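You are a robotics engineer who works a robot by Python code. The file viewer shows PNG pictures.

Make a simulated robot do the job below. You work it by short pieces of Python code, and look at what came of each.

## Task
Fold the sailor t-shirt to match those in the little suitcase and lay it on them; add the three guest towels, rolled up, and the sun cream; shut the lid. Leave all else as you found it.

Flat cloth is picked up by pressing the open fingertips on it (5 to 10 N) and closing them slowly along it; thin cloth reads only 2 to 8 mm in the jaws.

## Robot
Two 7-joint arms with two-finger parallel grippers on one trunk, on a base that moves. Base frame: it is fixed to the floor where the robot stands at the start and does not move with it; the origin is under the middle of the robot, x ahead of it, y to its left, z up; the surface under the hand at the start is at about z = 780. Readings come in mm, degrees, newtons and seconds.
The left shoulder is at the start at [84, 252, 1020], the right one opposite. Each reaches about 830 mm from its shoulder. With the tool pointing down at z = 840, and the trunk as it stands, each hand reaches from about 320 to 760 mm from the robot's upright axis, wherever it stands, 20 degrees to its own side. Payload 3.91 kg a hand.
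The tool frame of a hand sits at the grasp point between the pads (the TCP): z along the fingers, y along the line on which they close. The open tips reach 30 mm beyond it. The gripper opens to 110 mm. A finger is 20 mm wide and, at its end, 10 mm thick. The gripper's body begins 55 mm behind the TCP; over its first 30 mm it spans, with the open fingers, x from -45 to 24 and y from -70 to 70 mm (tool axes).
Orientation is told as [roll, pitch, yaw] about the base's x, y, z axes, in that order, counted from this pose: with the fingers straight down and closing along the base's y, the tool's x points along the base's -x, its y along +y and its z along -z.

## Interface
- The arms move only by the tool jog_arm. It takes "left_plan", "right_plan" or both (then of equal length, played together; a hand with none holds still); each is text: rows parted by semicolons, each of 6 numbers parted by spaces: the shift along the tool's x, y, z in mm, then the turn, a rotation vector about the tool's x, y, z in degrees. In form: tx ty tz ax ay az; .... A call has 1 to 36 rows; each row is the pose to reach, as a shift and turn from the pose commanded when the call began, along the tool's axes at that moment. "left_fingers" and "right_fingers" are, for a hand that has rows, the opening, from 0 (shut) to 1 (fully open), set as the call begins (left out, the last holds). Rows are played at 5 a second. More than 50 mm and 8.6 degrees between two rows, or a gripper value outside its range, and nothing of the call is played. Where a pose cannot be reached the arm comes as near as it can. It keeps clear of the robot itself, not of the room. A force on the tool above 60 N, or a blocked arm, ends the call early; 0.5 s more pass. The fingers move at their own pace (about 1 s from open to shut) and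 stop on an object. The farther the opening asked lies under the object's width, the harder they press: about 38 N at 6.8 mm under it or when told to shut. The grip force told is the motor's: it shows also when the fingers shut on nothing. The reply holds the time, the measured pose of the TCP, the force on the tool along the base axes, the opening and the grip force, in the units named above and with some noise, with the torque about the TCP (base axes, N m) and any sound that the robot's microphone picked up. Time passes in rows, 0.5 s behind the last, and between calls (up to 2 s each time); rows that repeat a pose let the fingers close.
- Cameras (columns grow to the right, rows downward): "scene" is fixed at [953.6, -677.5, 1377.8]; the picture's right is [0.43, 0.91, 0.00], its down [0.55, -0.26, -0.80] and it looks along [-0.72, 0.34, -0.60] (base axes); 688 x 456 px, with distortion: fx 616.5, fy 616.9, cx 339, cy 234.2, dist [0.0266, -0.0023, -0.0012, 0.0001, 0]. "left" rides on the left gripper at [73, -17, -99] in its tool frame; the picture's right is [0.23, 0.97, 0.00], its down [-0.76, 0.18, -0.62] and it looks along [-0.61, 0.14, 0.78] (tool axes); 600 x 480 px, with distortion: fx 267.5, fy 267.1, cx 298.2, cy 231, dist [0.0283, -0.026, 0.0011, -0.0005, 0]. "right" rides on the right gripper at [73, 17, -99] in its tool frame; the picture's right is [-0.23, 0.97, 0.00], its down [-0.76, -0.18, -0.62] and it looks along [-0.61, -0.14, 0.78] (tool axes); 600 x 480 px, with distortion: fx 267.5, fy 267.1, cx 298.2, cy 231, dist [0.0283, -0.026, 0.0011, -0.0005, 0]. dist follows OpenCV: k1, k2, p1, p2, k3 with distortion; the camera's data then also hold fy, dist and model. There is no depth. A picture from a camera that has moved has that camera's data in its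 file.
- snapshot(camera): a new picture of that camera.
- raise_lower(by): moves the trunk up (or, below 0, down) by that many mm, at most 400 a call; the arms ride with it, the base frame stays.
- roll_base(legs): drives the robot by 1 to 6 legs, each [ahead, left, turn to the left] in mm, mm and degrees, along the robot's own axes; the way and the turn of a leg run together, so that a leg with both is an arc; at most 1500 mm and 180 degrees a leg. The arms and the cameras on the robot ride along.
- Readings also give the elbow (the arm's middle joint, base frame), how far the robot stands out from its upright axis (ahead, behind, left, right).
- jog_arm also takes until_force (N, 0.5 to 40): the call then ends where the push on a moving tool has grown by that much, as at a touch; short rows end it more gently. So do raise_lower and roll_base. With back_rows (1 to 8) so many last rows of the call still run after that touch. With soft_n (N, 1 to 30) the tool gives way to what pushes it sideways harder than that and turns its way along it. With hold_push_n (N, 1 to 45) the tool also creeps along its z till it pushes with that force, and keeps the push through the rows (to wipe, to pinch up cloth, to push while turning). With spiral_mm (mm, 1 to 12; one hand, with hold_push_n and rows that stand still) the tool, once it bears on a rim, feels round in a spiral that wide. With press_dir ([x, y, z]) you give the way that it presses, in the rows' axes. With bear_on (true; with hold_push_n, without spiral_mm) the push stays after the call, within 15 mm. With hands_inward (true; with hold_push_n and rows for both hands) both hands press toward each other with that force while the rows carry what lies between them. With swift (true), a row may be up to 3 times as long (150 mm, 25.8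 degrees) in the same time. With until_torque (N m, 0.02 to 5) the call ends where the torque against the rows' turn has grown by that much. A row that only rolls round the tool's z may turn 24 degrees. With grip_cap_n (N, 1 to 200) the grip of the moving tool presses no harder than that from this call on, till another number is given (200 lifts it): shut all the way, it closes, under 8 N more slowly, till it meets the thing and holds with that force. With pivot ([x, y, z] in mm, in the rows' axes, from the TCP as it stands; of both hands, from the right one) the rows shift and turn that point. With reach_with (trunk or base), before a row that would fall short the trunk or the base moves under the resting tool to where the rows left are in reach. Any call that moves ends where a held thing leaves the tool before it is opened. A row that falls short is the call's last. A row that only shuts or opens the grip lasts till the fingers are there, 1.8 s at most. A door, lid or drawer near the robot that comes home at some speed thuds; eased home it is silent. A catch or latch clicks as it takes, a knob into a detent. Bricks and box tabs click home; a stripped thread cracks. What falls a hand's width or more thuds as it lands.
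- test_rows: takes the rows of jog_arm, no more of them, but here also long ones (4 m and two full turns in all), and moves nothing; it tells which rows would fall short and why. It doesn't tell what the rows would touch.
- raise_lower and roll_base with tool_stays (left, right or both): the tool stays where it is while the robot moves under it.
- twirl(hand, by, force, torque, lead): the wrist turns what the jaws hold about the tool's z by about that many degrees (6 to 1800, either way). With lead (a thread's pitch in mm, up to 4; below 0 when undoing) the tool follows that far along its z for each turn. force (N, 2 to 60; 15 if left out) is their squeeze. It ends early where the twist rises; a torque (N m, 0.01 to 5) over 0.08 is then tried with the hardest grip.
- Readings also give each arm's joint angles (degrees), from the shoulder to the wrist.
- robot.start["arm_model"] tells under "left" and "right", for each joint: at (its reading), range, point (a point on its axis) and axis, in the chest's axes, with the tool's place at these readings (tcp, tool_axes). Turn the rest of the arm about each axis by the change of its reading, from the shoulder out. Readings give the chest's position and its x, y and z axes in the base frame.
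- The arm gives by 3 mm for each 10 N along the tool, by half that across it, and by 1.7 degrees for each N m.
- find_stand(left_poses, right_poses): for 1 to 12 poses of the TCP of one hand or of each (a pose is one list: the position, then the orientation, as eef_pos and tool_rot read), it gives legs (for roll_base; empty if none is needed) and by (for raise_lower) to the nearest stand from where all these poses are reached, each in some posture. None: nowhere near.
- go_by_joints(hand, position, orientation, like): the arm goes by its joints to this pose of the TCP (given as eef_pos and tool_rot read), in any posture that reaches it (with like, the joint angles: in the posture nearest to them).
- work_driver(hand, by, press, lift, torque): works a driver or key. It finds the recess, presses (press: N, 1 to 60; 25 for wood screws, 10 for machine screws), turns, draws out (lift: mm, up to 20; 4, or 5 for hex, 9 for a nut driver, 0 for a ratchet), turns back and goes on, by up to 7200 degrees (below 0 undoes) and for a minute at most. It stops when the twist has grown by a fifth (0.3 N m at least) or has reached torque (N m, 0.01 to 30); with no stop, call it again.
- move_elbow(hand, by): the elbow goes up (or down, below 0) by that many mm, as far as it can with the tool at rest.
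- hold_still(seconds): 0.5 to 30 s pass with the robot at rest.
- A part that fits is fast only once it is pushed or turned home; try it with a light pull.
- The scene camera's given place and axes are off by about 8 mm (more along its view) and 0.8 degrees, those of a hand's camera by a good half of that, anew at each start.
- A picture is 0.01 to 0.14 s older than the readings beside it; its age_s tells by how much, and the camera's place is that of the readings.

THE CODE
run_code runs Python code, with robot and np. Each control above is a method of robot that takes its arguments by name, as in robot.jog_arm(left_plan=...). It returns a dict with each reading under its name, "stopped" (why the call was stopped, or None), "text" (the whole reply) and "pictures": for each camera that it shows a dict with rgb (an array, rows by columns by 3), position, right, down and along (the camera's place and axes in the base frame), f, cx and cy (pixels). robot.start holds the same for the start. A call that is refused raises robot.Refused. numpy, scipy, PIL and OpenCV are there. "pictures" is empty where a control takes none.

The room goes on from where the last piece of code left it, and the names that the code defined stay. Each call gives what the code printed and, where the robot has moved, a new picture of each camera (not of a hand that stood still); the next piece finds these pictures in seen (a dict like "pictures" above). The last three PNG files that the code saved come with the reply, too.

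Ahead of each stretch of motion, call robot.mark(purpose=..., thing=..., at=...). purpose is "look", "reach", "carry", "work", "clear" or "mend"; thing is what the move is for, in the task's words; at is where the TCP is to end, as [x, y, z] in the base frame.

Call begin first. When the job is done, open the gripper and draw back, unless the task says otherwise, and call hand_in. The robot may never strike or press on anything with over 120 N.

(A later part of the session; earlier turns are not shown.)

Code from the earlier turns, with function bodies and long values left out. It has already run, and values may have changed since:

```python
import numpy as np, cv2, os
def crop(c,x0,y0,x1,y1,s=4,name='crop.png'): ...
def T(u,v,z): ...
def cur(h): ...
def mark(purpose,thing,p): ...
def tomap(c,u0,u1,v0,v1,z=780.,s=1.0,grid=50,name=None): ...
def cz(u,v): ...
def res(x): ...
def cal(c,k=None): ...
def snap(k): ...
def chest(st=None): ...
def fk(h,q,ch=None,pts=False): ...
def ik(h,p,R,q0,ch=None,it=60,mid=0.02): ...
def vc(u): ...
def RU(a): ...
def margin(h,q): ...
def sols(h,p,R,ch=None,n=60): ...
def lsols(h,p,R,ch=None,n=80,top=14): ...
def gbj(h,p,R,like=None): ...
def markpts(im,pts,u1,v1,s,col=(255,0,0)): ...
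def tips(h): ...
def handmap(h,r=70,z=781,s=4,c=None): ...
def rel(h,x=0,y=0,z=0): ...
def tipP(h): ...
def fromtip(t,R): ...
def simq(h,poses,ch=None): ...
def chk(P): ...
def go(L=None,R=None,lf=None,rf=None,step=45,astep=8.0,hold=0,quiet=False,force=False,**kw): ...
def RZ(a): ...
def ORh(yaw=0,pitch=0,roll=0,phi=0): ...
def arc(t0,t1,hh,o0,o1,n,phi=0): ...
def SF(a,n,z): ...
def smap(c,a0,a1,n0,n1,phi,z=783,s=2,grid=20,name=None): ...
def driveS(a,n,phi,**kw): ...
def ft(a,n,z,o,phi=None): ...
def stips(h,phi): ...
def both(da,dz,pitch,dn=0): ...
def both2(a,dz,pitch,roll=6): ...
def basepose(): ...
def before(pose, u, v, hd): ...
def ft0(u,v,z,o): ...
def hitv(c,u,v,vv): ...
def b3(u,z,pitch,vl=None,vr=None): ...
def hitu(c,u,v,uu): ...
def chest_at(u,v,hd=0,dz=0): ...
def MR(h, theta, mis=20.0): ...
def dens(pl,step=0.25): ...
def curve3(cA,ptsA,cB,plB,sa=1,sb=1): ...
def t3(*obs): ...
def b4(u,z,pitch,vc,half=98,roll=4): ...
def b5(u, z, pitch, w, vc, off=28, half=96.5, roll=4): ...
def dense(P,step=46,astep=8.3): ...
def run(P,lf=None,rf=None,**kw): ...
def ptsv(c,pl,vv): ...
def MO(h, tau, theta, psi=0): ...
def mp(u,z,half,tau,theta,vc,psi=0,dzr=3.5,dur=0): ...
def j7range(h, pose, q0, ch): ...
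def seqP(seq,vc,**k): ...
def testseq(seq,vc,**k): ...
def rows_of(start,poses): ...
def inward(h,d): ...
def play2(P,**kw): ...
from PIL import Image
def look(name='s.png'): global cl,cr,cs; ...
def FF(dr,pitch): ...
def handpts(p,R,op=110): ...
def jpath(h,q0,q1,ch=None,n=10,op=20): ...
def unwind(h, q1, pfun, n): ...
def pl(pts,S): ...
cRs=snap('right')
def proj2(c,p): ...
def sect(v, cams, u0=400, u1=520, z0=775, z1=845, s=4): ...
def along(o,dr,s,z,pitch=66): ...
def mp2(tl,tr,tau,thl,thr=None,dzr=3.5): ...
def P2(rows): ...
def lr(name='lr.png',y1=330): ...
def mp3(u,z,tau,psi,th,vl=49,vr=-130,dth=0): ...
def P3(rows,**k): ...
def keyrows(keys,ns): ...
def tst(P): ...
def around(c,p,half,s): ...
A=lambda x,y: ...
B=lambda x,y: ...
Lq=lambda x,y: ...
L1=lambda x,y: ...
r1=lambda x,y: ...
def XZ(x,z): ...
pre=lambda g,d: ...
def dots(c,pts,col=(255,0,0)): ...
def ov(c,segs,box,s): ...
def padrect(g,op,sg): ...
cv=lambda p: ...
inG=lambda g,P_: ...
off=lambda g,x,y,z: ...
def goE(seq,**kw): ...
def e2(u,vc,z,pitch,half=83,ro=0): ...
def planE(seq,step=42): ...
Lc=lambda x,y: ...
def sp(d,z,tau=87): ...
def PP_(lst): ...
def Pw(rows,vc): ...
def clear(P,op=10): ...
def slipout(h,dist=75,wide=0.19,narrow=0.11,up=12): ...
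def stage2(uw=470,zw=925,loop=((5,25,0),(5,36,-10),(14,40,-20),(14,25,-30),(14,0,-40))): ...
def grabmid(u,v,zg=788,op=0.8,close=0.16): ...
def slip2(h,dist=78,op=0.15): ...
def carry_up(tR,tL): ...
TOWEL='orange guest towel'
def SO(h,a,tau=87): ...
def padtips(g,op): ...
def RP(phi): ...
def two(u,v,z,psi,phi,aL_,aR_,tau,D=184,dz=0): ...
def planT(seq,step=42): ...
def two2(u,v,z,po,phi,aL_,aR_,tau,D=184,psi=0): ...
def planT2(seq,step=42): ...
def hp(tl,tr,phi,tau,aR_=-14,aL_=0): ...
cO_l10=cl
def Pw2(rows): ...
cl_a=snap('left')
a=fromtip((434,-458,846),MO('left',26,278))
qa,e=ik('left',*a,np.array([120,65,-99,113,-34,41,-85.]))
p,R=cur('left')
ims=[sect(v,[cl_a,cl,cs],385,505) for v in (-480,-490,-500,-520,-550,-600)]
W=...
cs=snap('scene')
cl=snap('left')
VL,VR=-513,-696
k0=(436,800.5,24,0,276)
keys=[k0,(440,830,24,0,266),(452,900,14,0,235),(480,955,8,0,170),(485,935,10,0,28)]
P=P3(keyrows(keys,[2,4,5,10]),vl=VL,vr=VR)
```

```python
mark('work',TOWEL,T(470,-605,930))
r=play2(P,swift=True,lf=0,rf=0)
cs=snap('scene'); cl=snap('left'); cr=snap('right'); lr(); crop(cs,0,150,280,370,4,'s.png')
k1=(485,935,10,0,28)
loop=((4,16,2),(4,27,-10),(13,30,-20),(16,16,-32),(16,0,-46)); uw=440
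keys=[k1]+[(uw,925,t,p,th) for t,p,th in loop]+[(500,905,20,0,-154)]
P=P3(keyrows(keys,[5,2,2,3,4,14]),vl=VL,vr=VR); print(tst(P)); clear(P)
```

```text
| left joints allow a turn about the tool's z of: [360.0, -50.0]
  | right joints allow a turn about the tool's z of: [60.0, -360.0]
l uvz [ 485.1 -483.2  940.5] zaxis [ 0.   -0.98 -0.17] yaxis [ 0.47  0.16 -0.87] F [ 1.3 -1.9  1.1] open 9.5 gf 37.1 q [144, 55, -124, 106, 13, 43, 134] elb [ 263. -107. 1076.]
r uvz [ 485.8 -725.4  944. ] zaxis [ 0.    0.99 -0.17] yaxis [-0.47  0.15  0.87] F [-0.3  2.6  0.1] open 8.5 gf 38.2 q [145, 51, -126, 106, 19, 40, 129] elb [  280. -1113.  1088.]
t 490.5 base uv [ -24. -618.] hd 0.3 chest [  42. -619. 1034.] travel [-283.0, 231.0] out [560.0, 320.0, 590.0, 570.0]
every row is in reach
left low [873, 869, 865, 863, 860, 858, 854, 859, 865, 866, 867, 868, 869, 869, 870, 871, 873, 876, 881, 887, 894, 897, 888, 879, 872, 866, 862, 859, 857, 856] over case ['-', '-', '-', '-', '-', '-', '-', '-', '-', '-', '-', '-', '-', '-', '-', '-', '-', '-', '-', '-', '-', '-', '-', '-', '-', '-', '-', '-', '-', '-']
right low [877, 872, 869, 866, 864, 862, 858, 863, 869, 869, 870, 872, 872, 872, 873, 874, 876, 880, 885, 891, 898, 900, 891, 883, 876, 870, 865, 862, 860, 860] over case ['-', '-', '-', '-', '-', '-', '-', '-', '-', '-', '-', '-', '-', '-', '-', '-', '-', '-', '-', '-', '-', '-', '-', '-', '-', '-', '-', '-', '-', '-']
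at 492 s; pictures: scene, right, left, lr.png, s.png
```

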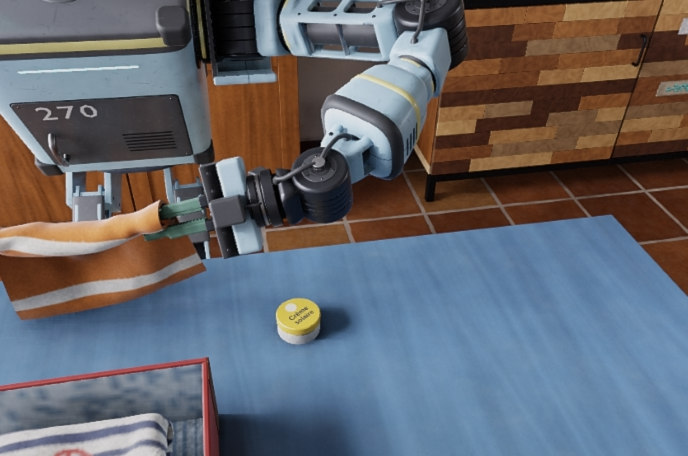

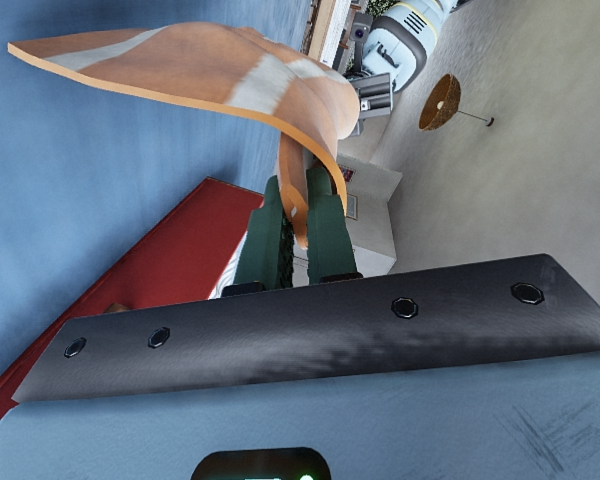

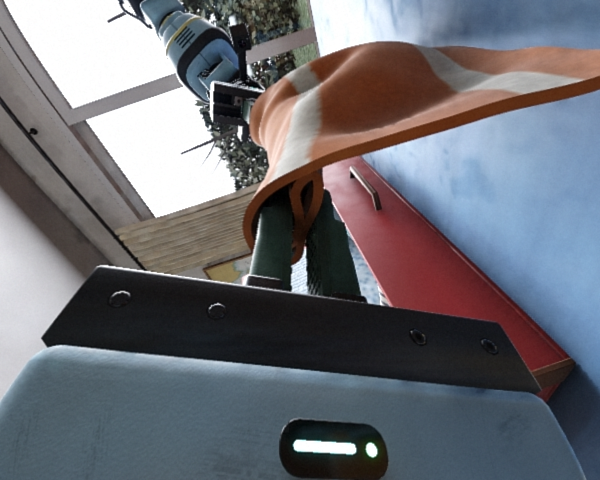

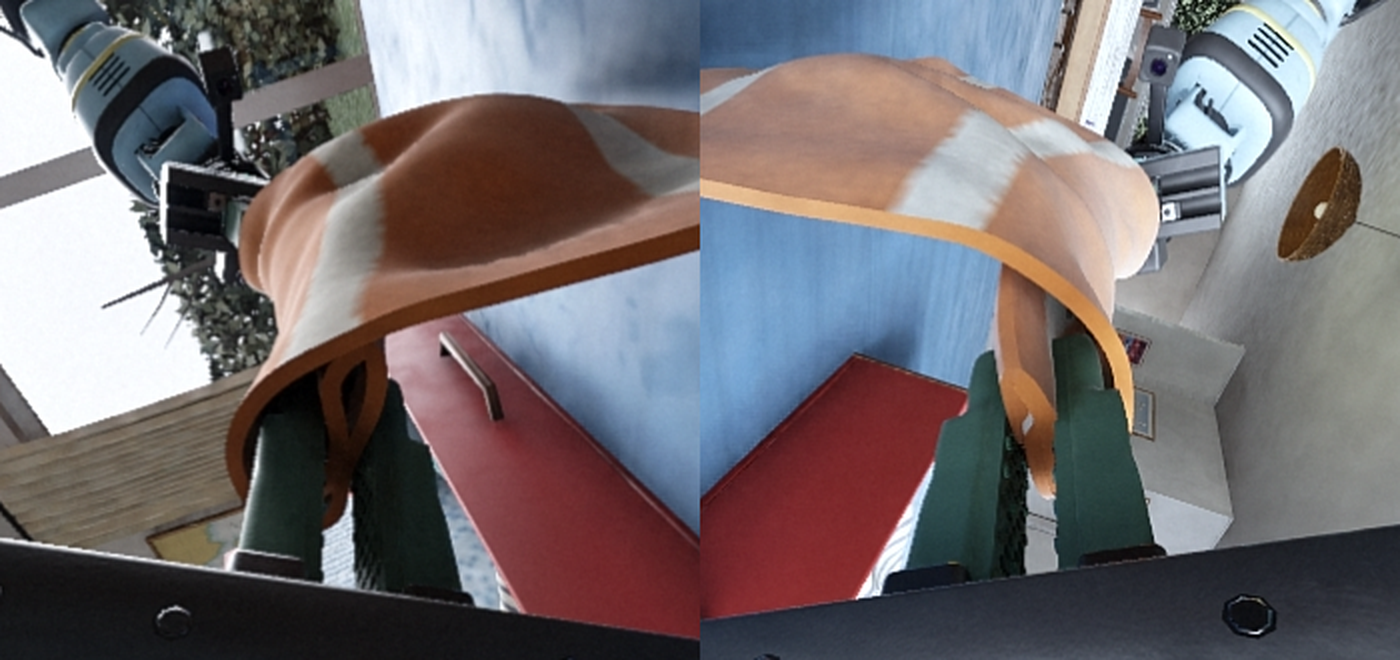

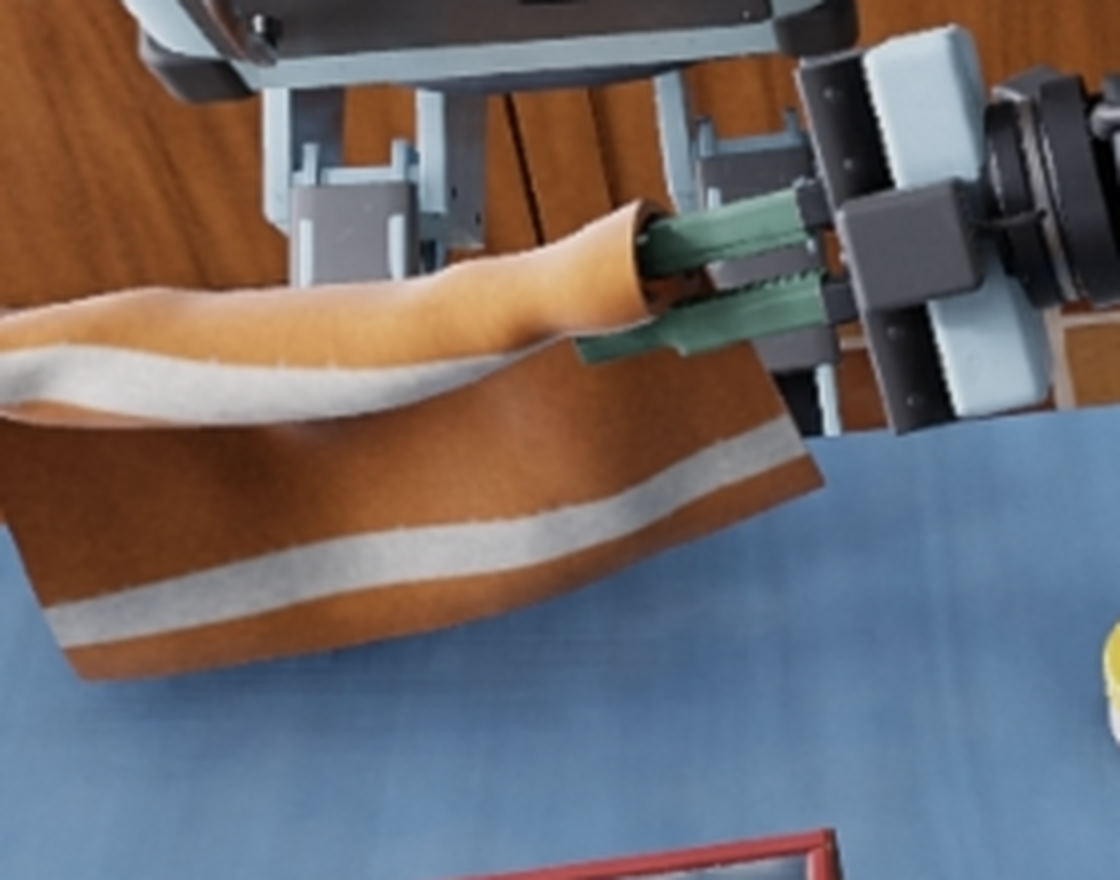

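```python
VL,VR=-514,-695
P=P3(keyrows(keys,[5,2,2,3,4,14]),vl=VL,vr=VR)
r=play2(P)
cs=snap('scene'); cl=snap('left'); cr=snap('right'); lr(); crop(cs,0,150,280,370,4,'s.png')
```

```text
| left joints allow a turn about the tool's z of: [360.0, -10.0]
  | right joints allow a turn about the tool's z of: [10.0, -360.0]
l uvz [ 500.5 -485.1  914.7] zaxis [ 0.   -0.94 -0.34] yaxis [-0.44 -0.31  0.84] F [1.2 0.9 0.6] open 9.2 gf 35.7 q [113, 56, -83, 103, 146, -47, 172] elb [ 266. -106.  986.]
r uvz [ 499.8 -723.7  917.9] zaxis [ 0.    0.94 -0.34] yaxis [ 0.44 -0.31 -0.85] F [-0.4  0.2  0.2] open 8.5 gf 37.8 q [119, 53, -90, 103, 149, -42, 172] elb [  281. -1119.  1003.]
t 498.8 base uv [ -24. -618.] hd 0.3 chest [  42. -619. 1034.] travel [-283.0, 231.0] out [620.0, 320.0, 580.0, 570.0]
at 499 s; pictures: scene, right, left, lr.png, s.png
```

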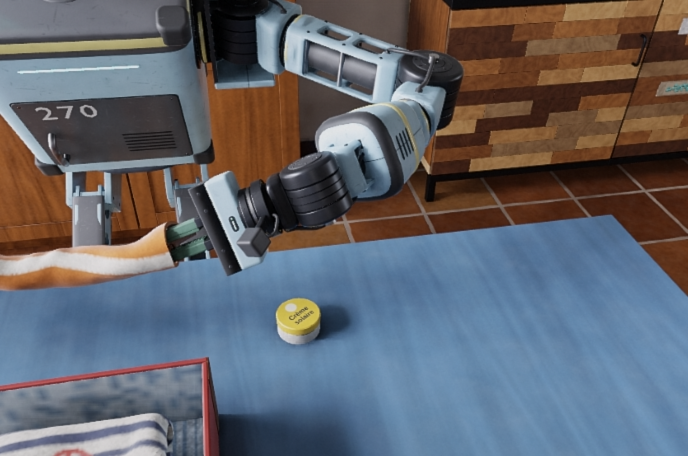

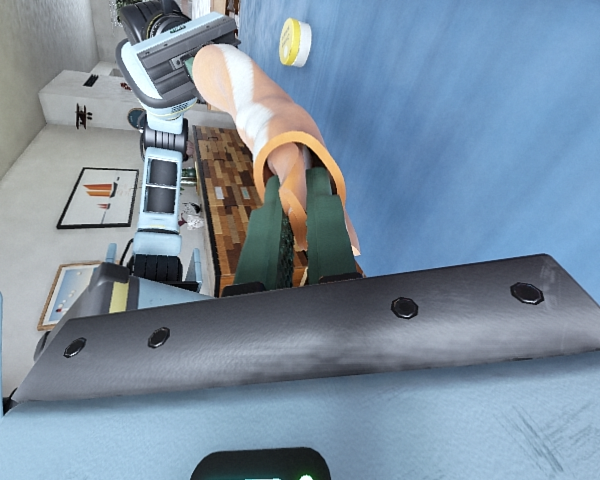

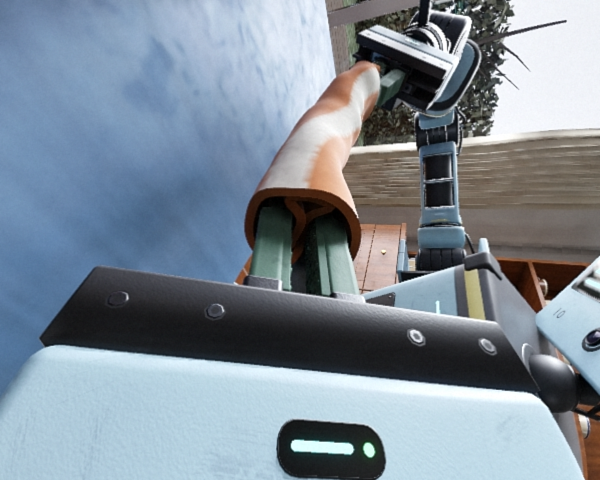

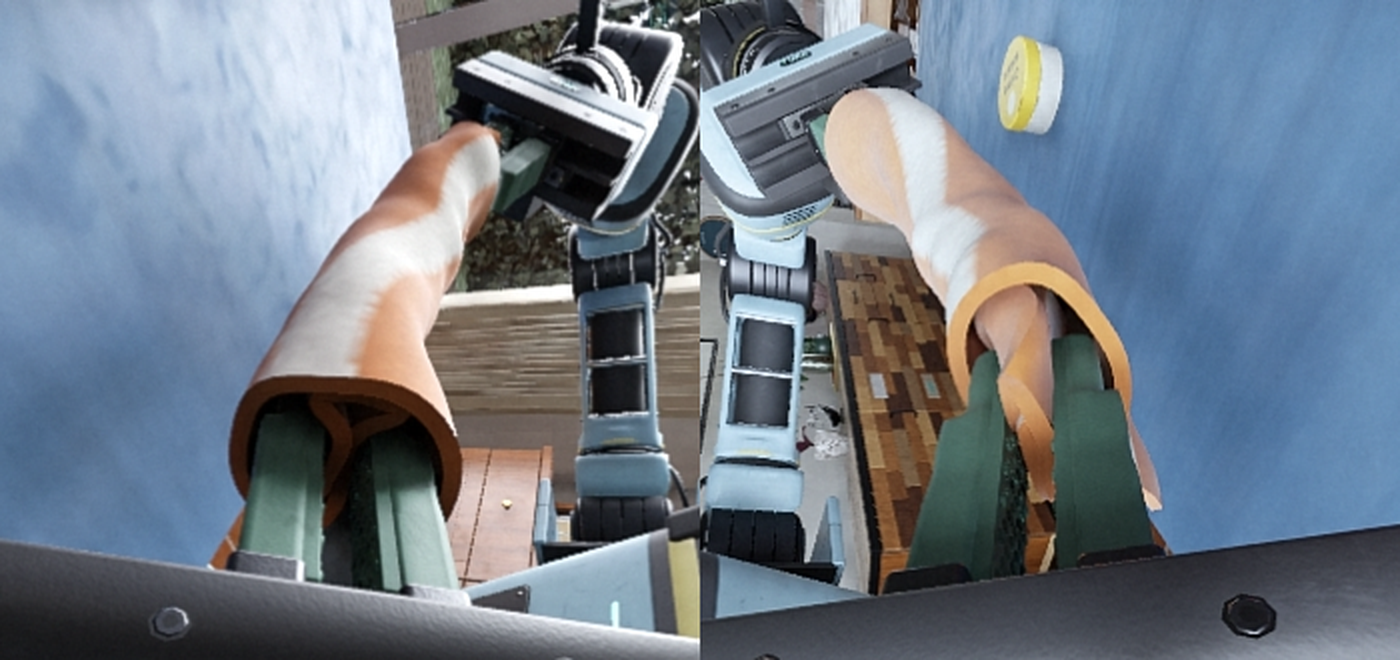

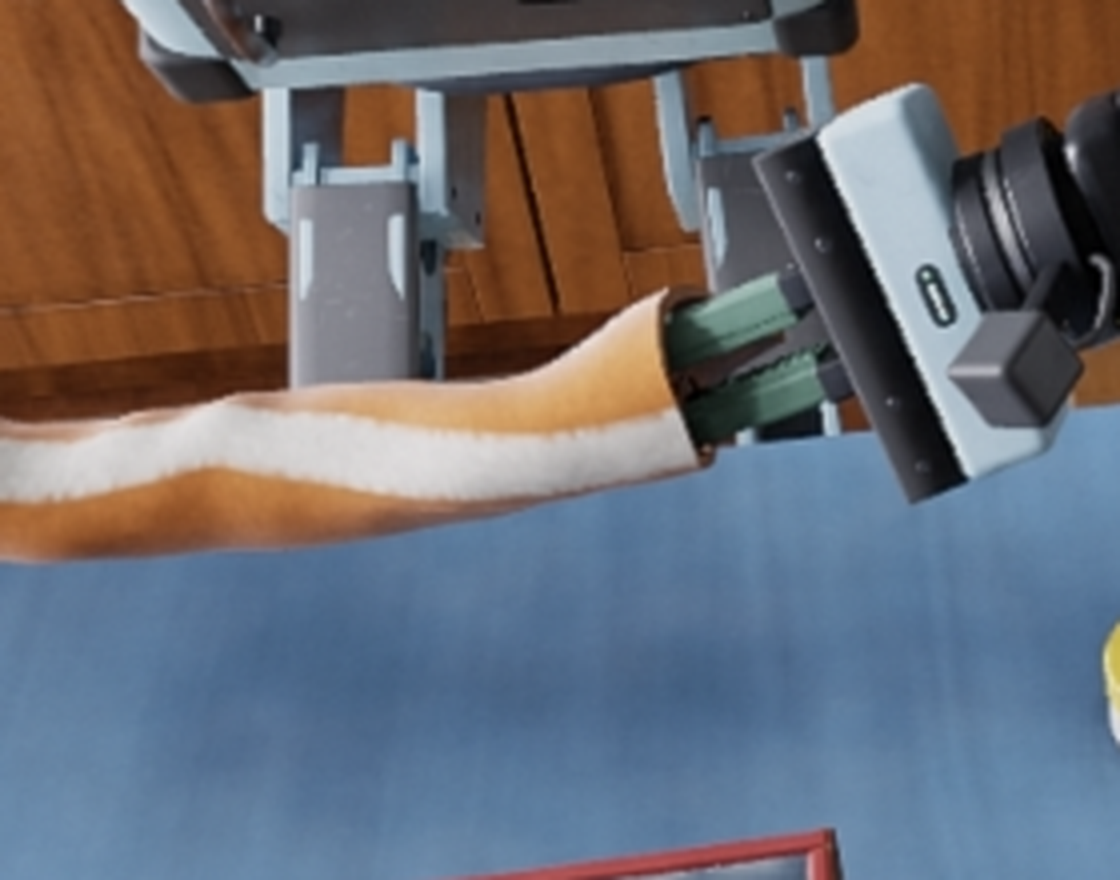

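```python
rows=[(520,878,24,0,-154),(532,852,29,0,-154),(526,833,33,0,-155),(500,826,35,0,-155),(474,820,36,0,-156),(458,811,37,0,-156),(450,804,38,0,-156)]
P=P3(rows,vl=VL,vr=VR); print(tst(P)); clear(P)
mark('carry',TOWEL,T(450,-605,822))
r=play2(P)
cs1=snap('scene'); cl=snap('left'); cr=snap('right'); lr('lr0.png')
r=slipout('right',76,wide=0.18,narrow=0.125)
cs=snap('scene'); cl=snap('left'); cr=snap('right'); lr(); crop(cs,0,150,280,370,4,'s.png')
```

```text
every row is in reach
left low [837, 821, 810, 807, 803, 796, 790] over case ['-', '-', '-', '-', '-', '-', '-']
right low [841, 824, 814, 811, 807, 800, 793] over case ['-', '-', '-', '-', '-', '-', '-']
  | left joints allow a turn about the tool's z of: [360.0, -10.0]
  | right joints allow a turn about the tool's z of: [10.0, -360.0]
l uvz [ 449.  -491.1  823.4] zaxis [-0.   -0.79 -0.61] yaxis [-0.4  -0.56  0.73] F [ 1.  -1.8  0.9] open 9.2 gf 35.8 q [141, 52, -126, 114, 147, -30, 173] elb [ 278. -119. 1067.]
r uvz [ 449.3 -719.3  826.4] zaxis [-0.01  0.79 -0.61] yaxis [ 0.41 -0.55 -0.73] F [0.2 2.1 2.1] open 8.5 gf 37.5 q [142, 47, -127, 114, 150, -26, 173] elb [  296. -1100.  1077.]
t 503.2 base uv [ -24. -618.] hd 0.3 chest [  42. -619. 1033.] travel [-283.0, 231.0] out [570.0, 320.0, 580.0, 560.0]
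  | right joints allow a turn about the tool's z of: [10.0, -360.0]
  | right joints allow a turn about the tool's z of: [10.0, -360.0]
  | stopped in row 5 (right hand): the held thing left the tool; the commanded pose is now the measured one
STOPPED: stopped in row 5 (right hand): the held thing left the tool; the commanded pose is now the measured one
l uvz [ 449.  -490.8  823.4] zaxis [ 0.   -0.79 -0.61] yaxis [-0.4  -0.56  0.72] F [0.7 0.7 0.9] open 9.2 gf 35.6 q [141, 52, -126, 114, 147, -30, 173] elb [ 278. -119. 1069.]
r uvz [ 448.6 -783.2  877.5] zaxis [-0.01  0.8  -0.61] yaxis [ 0.41 -0.55 -0.73] F [-0.5 -0.2  0.3] open 13.3 gf 0.0 q [151, 58, -129, 114, 151, -39, 172] elb [  244. -1140.  1094.]
t 505.5 base uv [ -24. -618.] hd 0.3 chest [  42. -619. 1034.] travel [-283.0, 231.0] out [570.0, 320.0, 580.0, 600.0]
at 506 s; pictures: scene, right, left, lr0.png, lr.png, s.png
```

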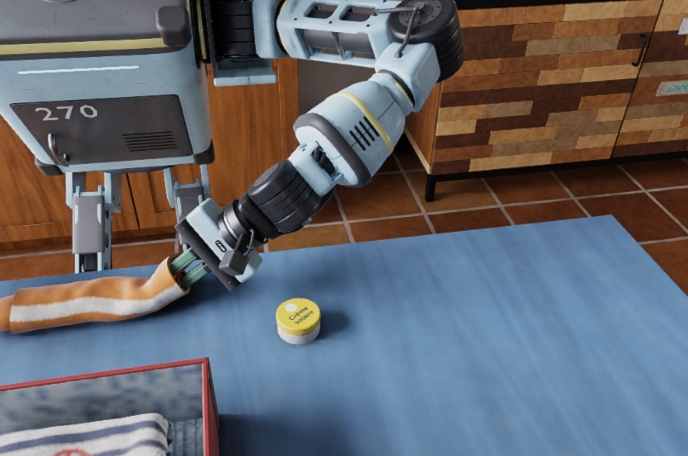

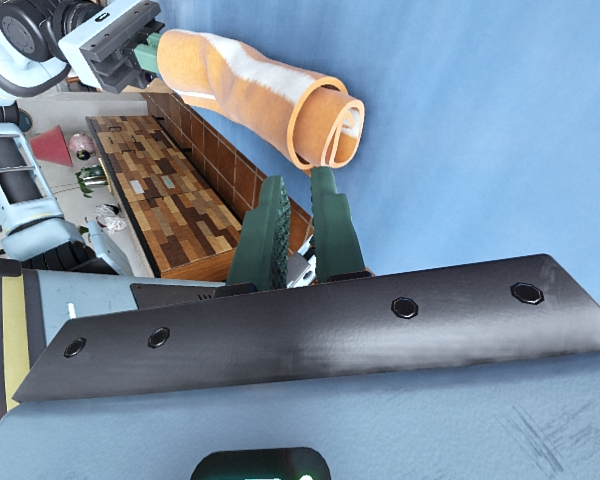

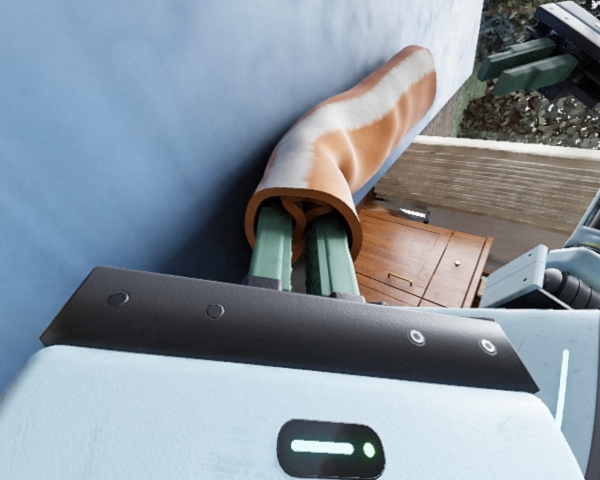

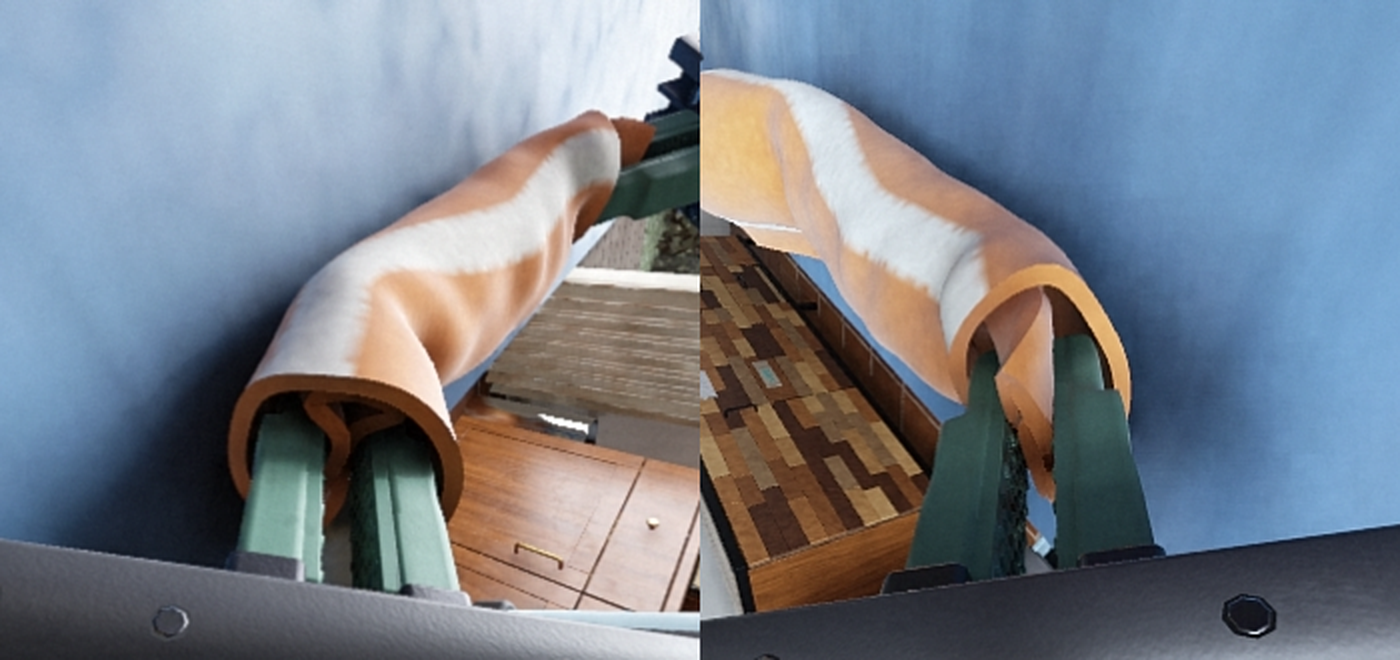

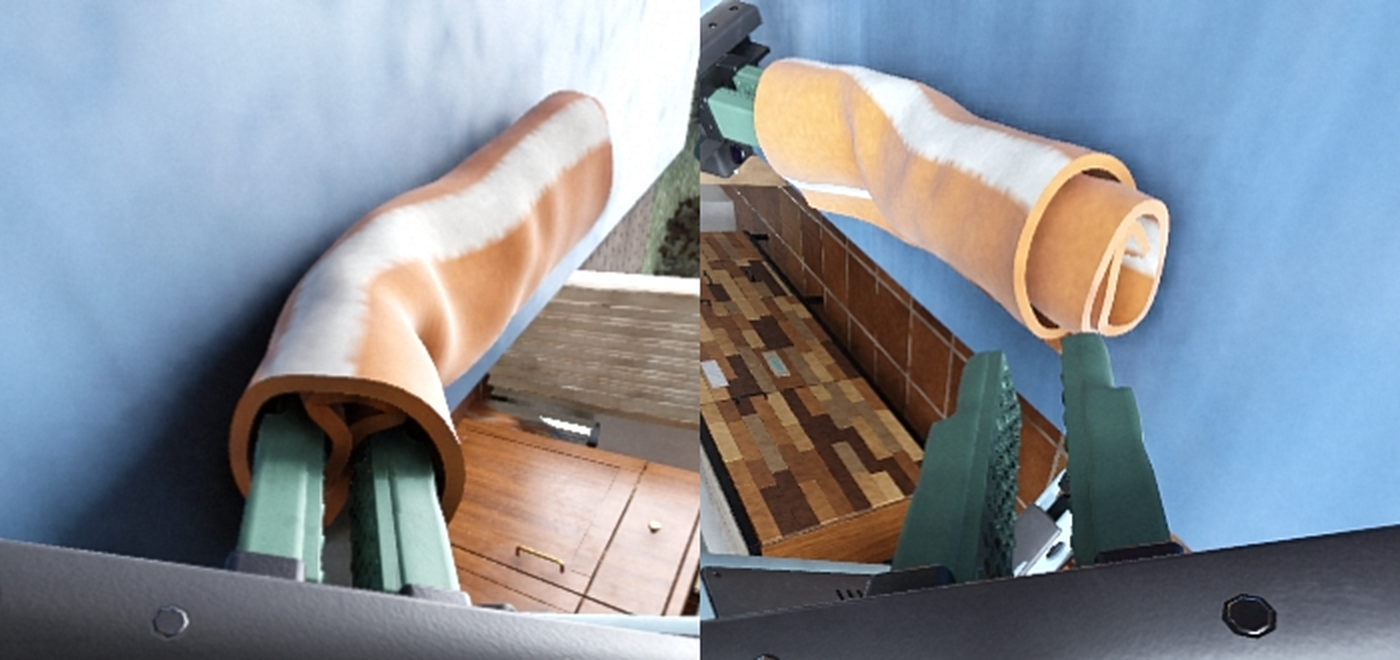

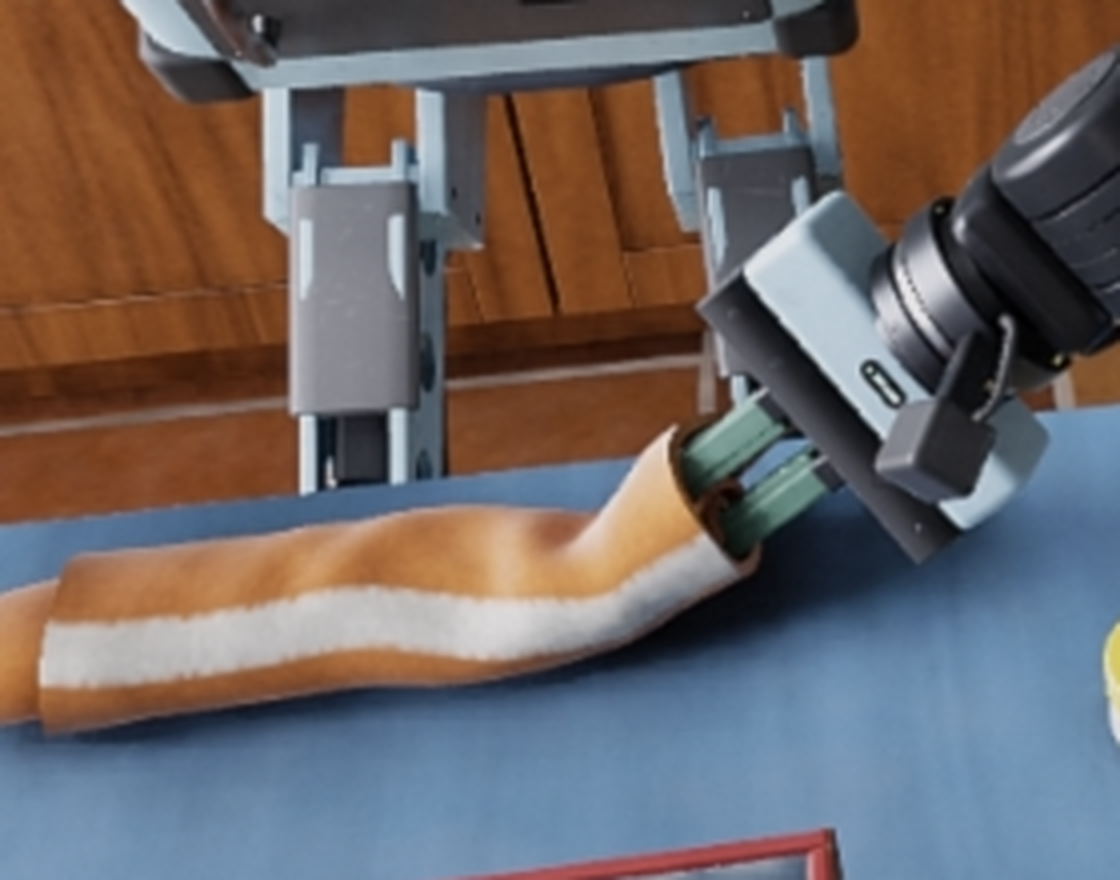

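```python
ims=[sect(v,[cs,cl,cr],390,510) for v in (-550,-580,-610,-640,-690,-720)]
Image.fromarray(np.vstack([np.hstack(ims[:3]),np.hstack(ims[3:])])).save('sect.png')
tomap(cs,370,560,-740,-420,800,4,20,'m.png'); crop(cr,140,10,400,200,5,'a.png')
print(t3((cs,10,320),(cr,297,103)),t3((cs,10,306),(cr,291,150)))
```

```text
(array([ 477.7, -700.7,  815.9]), 11.1) (array([ 449.3, -707.4,  817.4]), 12.3)
at 506 s; pictures: sect.png, m.png, a.png
```

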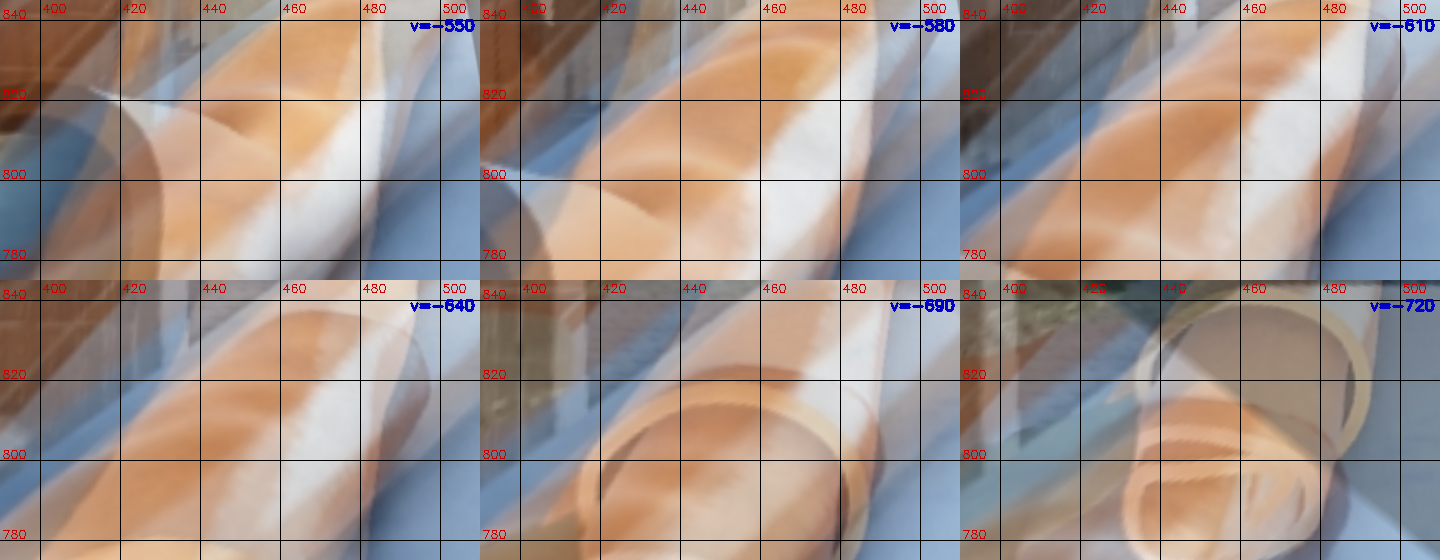

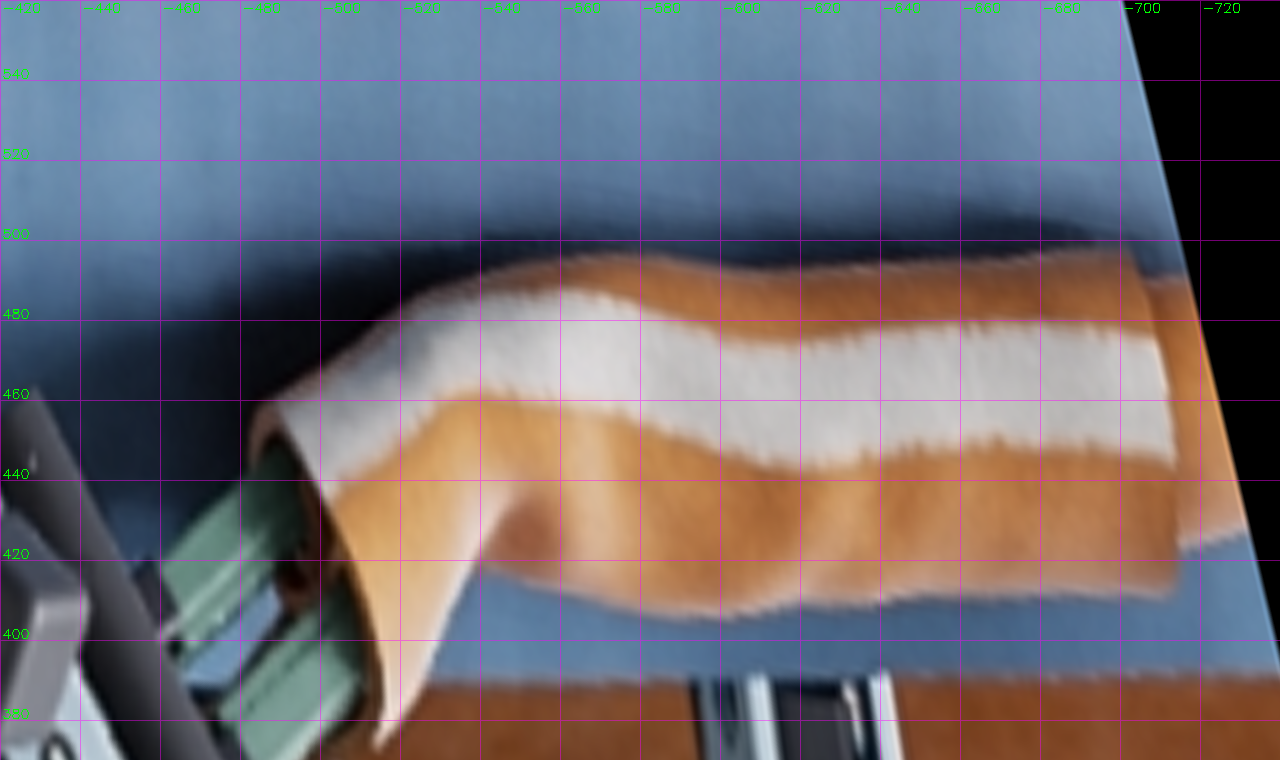

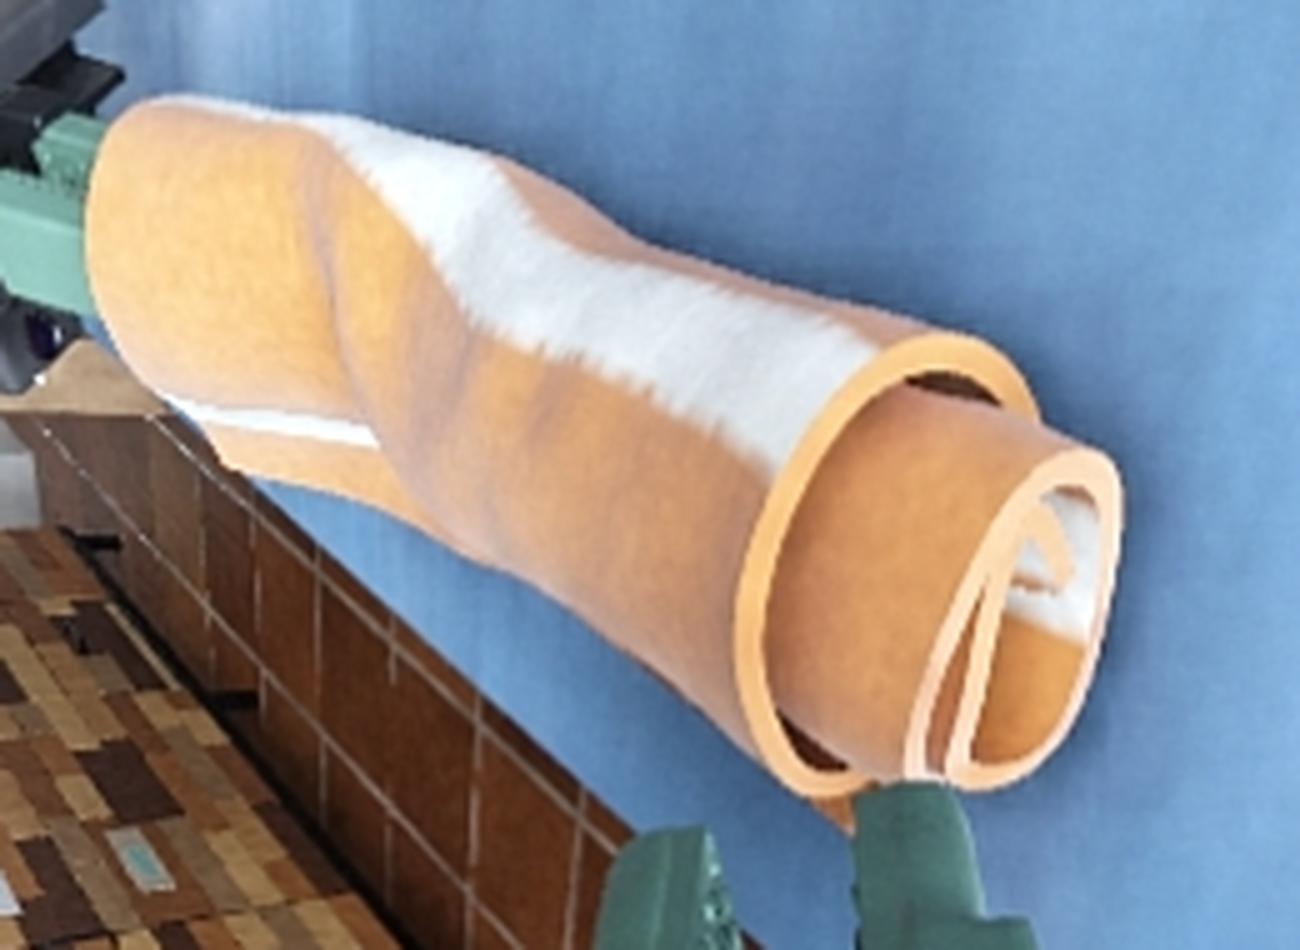

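```python
r=grabmid(450,-598,op=0.88)
cs=snap('scene'); cl=snap('left'); cr=snap('right'); crop(cs,0,150,280,370,4,'s.png')
```

```text
right low [832, 849, 866, 876, 885, 888, 885, 885, 884, 881, 879, 878, 878, 877, 870, 862, 838, 815, 798, 790] over case ['-', '-', '-', '-', '-', '-', '-', '-', '-', '-', '-', '-', '-', '-', '-', '-', '-', '-', '-', '-']
  | right joints allow a turn about the tool's z of: [180.0, -160.0]
  | right joints allow a turn about the tool's z of: [180.0, -160.0]
l uvz [ 448.7 -491.1  823.6] zaxis [ 0.   -0.79 -0.61] yaxis [-0.4  -0.56  0.72] F [1.  0.3 0.7] open 9.2 gf 35.7 q [141, 52, -127, 114, 148, -29, 172] elb [ 279. -119. 1072.]
r uvz [ 450.4 -598.7  818.7] zaxis [-0.  0. -1.] yaxis [-1.   -0.01  0.  ] F [-0.2  0.8  1.8] open 22.8 gf 9.6 q [132, 9, -102, 95, 97, -79, -6] elb [ 389. -896. 1064.]
t 511.4 base uv [ -24. -618.] hd 0.3 chest [  42. -619. 1037.] travel [-283.0, 231.0] out [570.0, 320.0, 580.0, 330.0]
at 512 s; pictures: scene, right, pre.png, s.png
```

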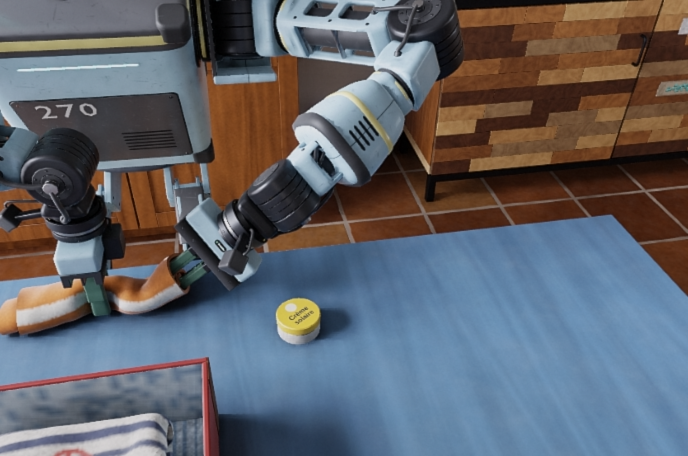

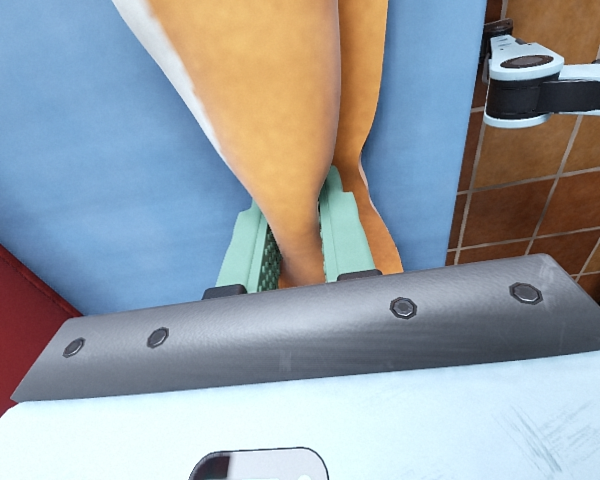

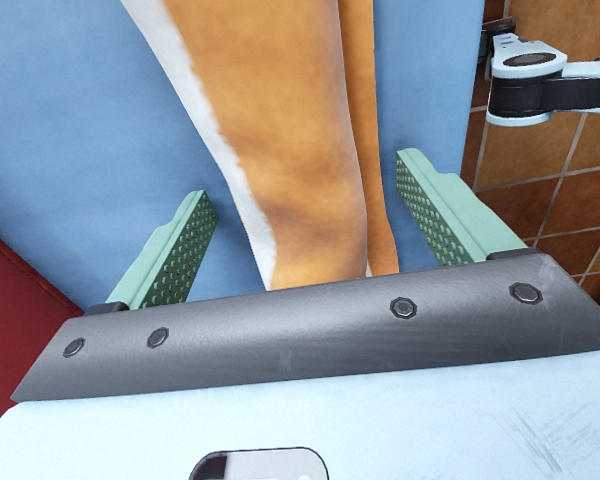

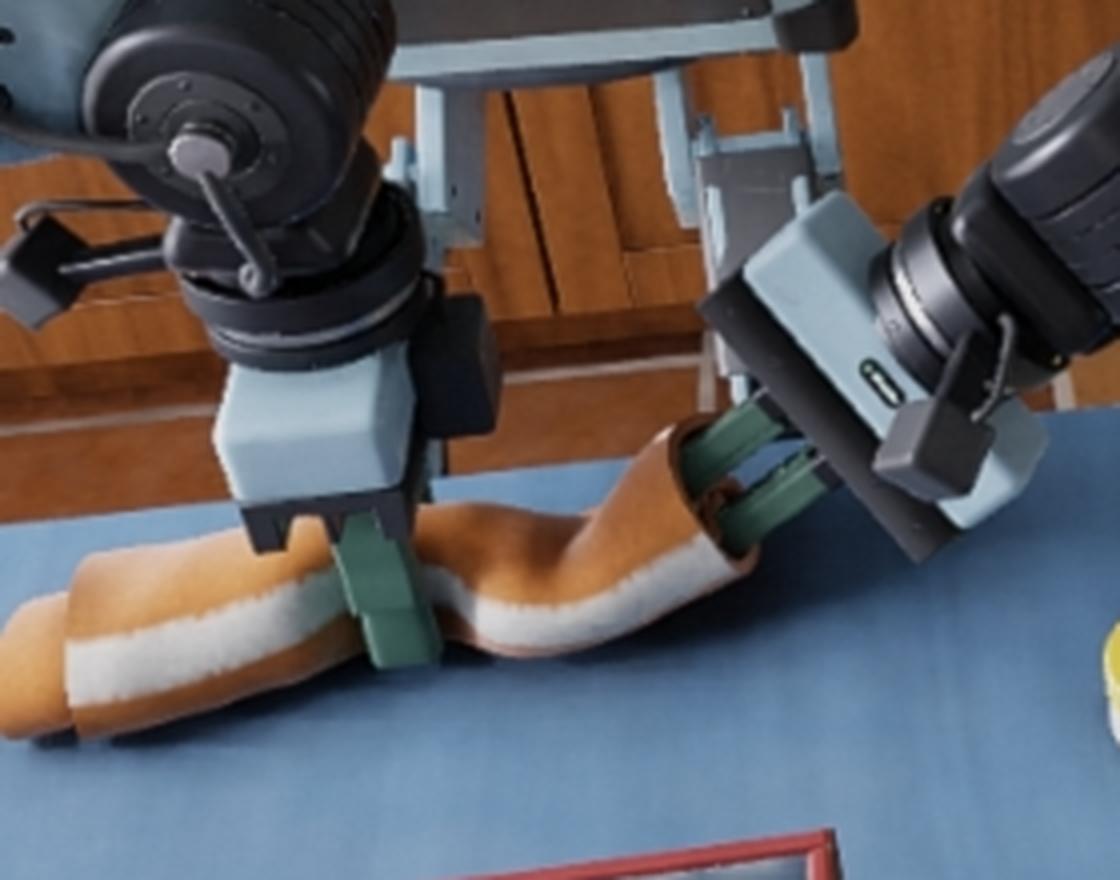

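```python
r=slip2('left')
cs=snap('scene'); cl=snap('left'); cr=snap('right'); crop(cs,0,150,360,370,3.5,'s.png')
a=tomap(cRs,480,580,-400,-290,810,5,20); b=tomap(cs,480,580,-400,-290,810,5,20); c=tomap(cO_l10,480,580,-400,-290,808,5,20)
Image.fromarray(np.hstack([a,b,c])).save('m.png')
```

```text
| left joints allow a turn about the tool's z of: [360.0, -10.0]
l uvz [ 448.4 -425.9  880. ] zaxis [ 0.   -0.79 -0.61] yaxis [-0.4  -0.56  0.73] F [1.  1.  0.3] open 16.3 gf 0.1 q [149, 63, -126, 114, 147, -43, 173] elb [ 224.  -81. 1082.]
r uvz [ 450.3 -598.8  818.9] zaxis [-0.  0. -1.] yaxis [-1.   -0.01  0.  ] F [0.2 0.6 2.4] open 20.1 gf 14.2 q [132, 9, -102, 95, 97, -79, -6] elb [ 389. -897. 1064.]
t 513.5 base uv [ -24. -618.] hd 0.3 chest [  42. -619. 1037.] travel [-283.0, 231.0] out [570.0, 320.0, 610.0, 340.0]
at 514 s; pictures: scene, left, s.png, m.png
```

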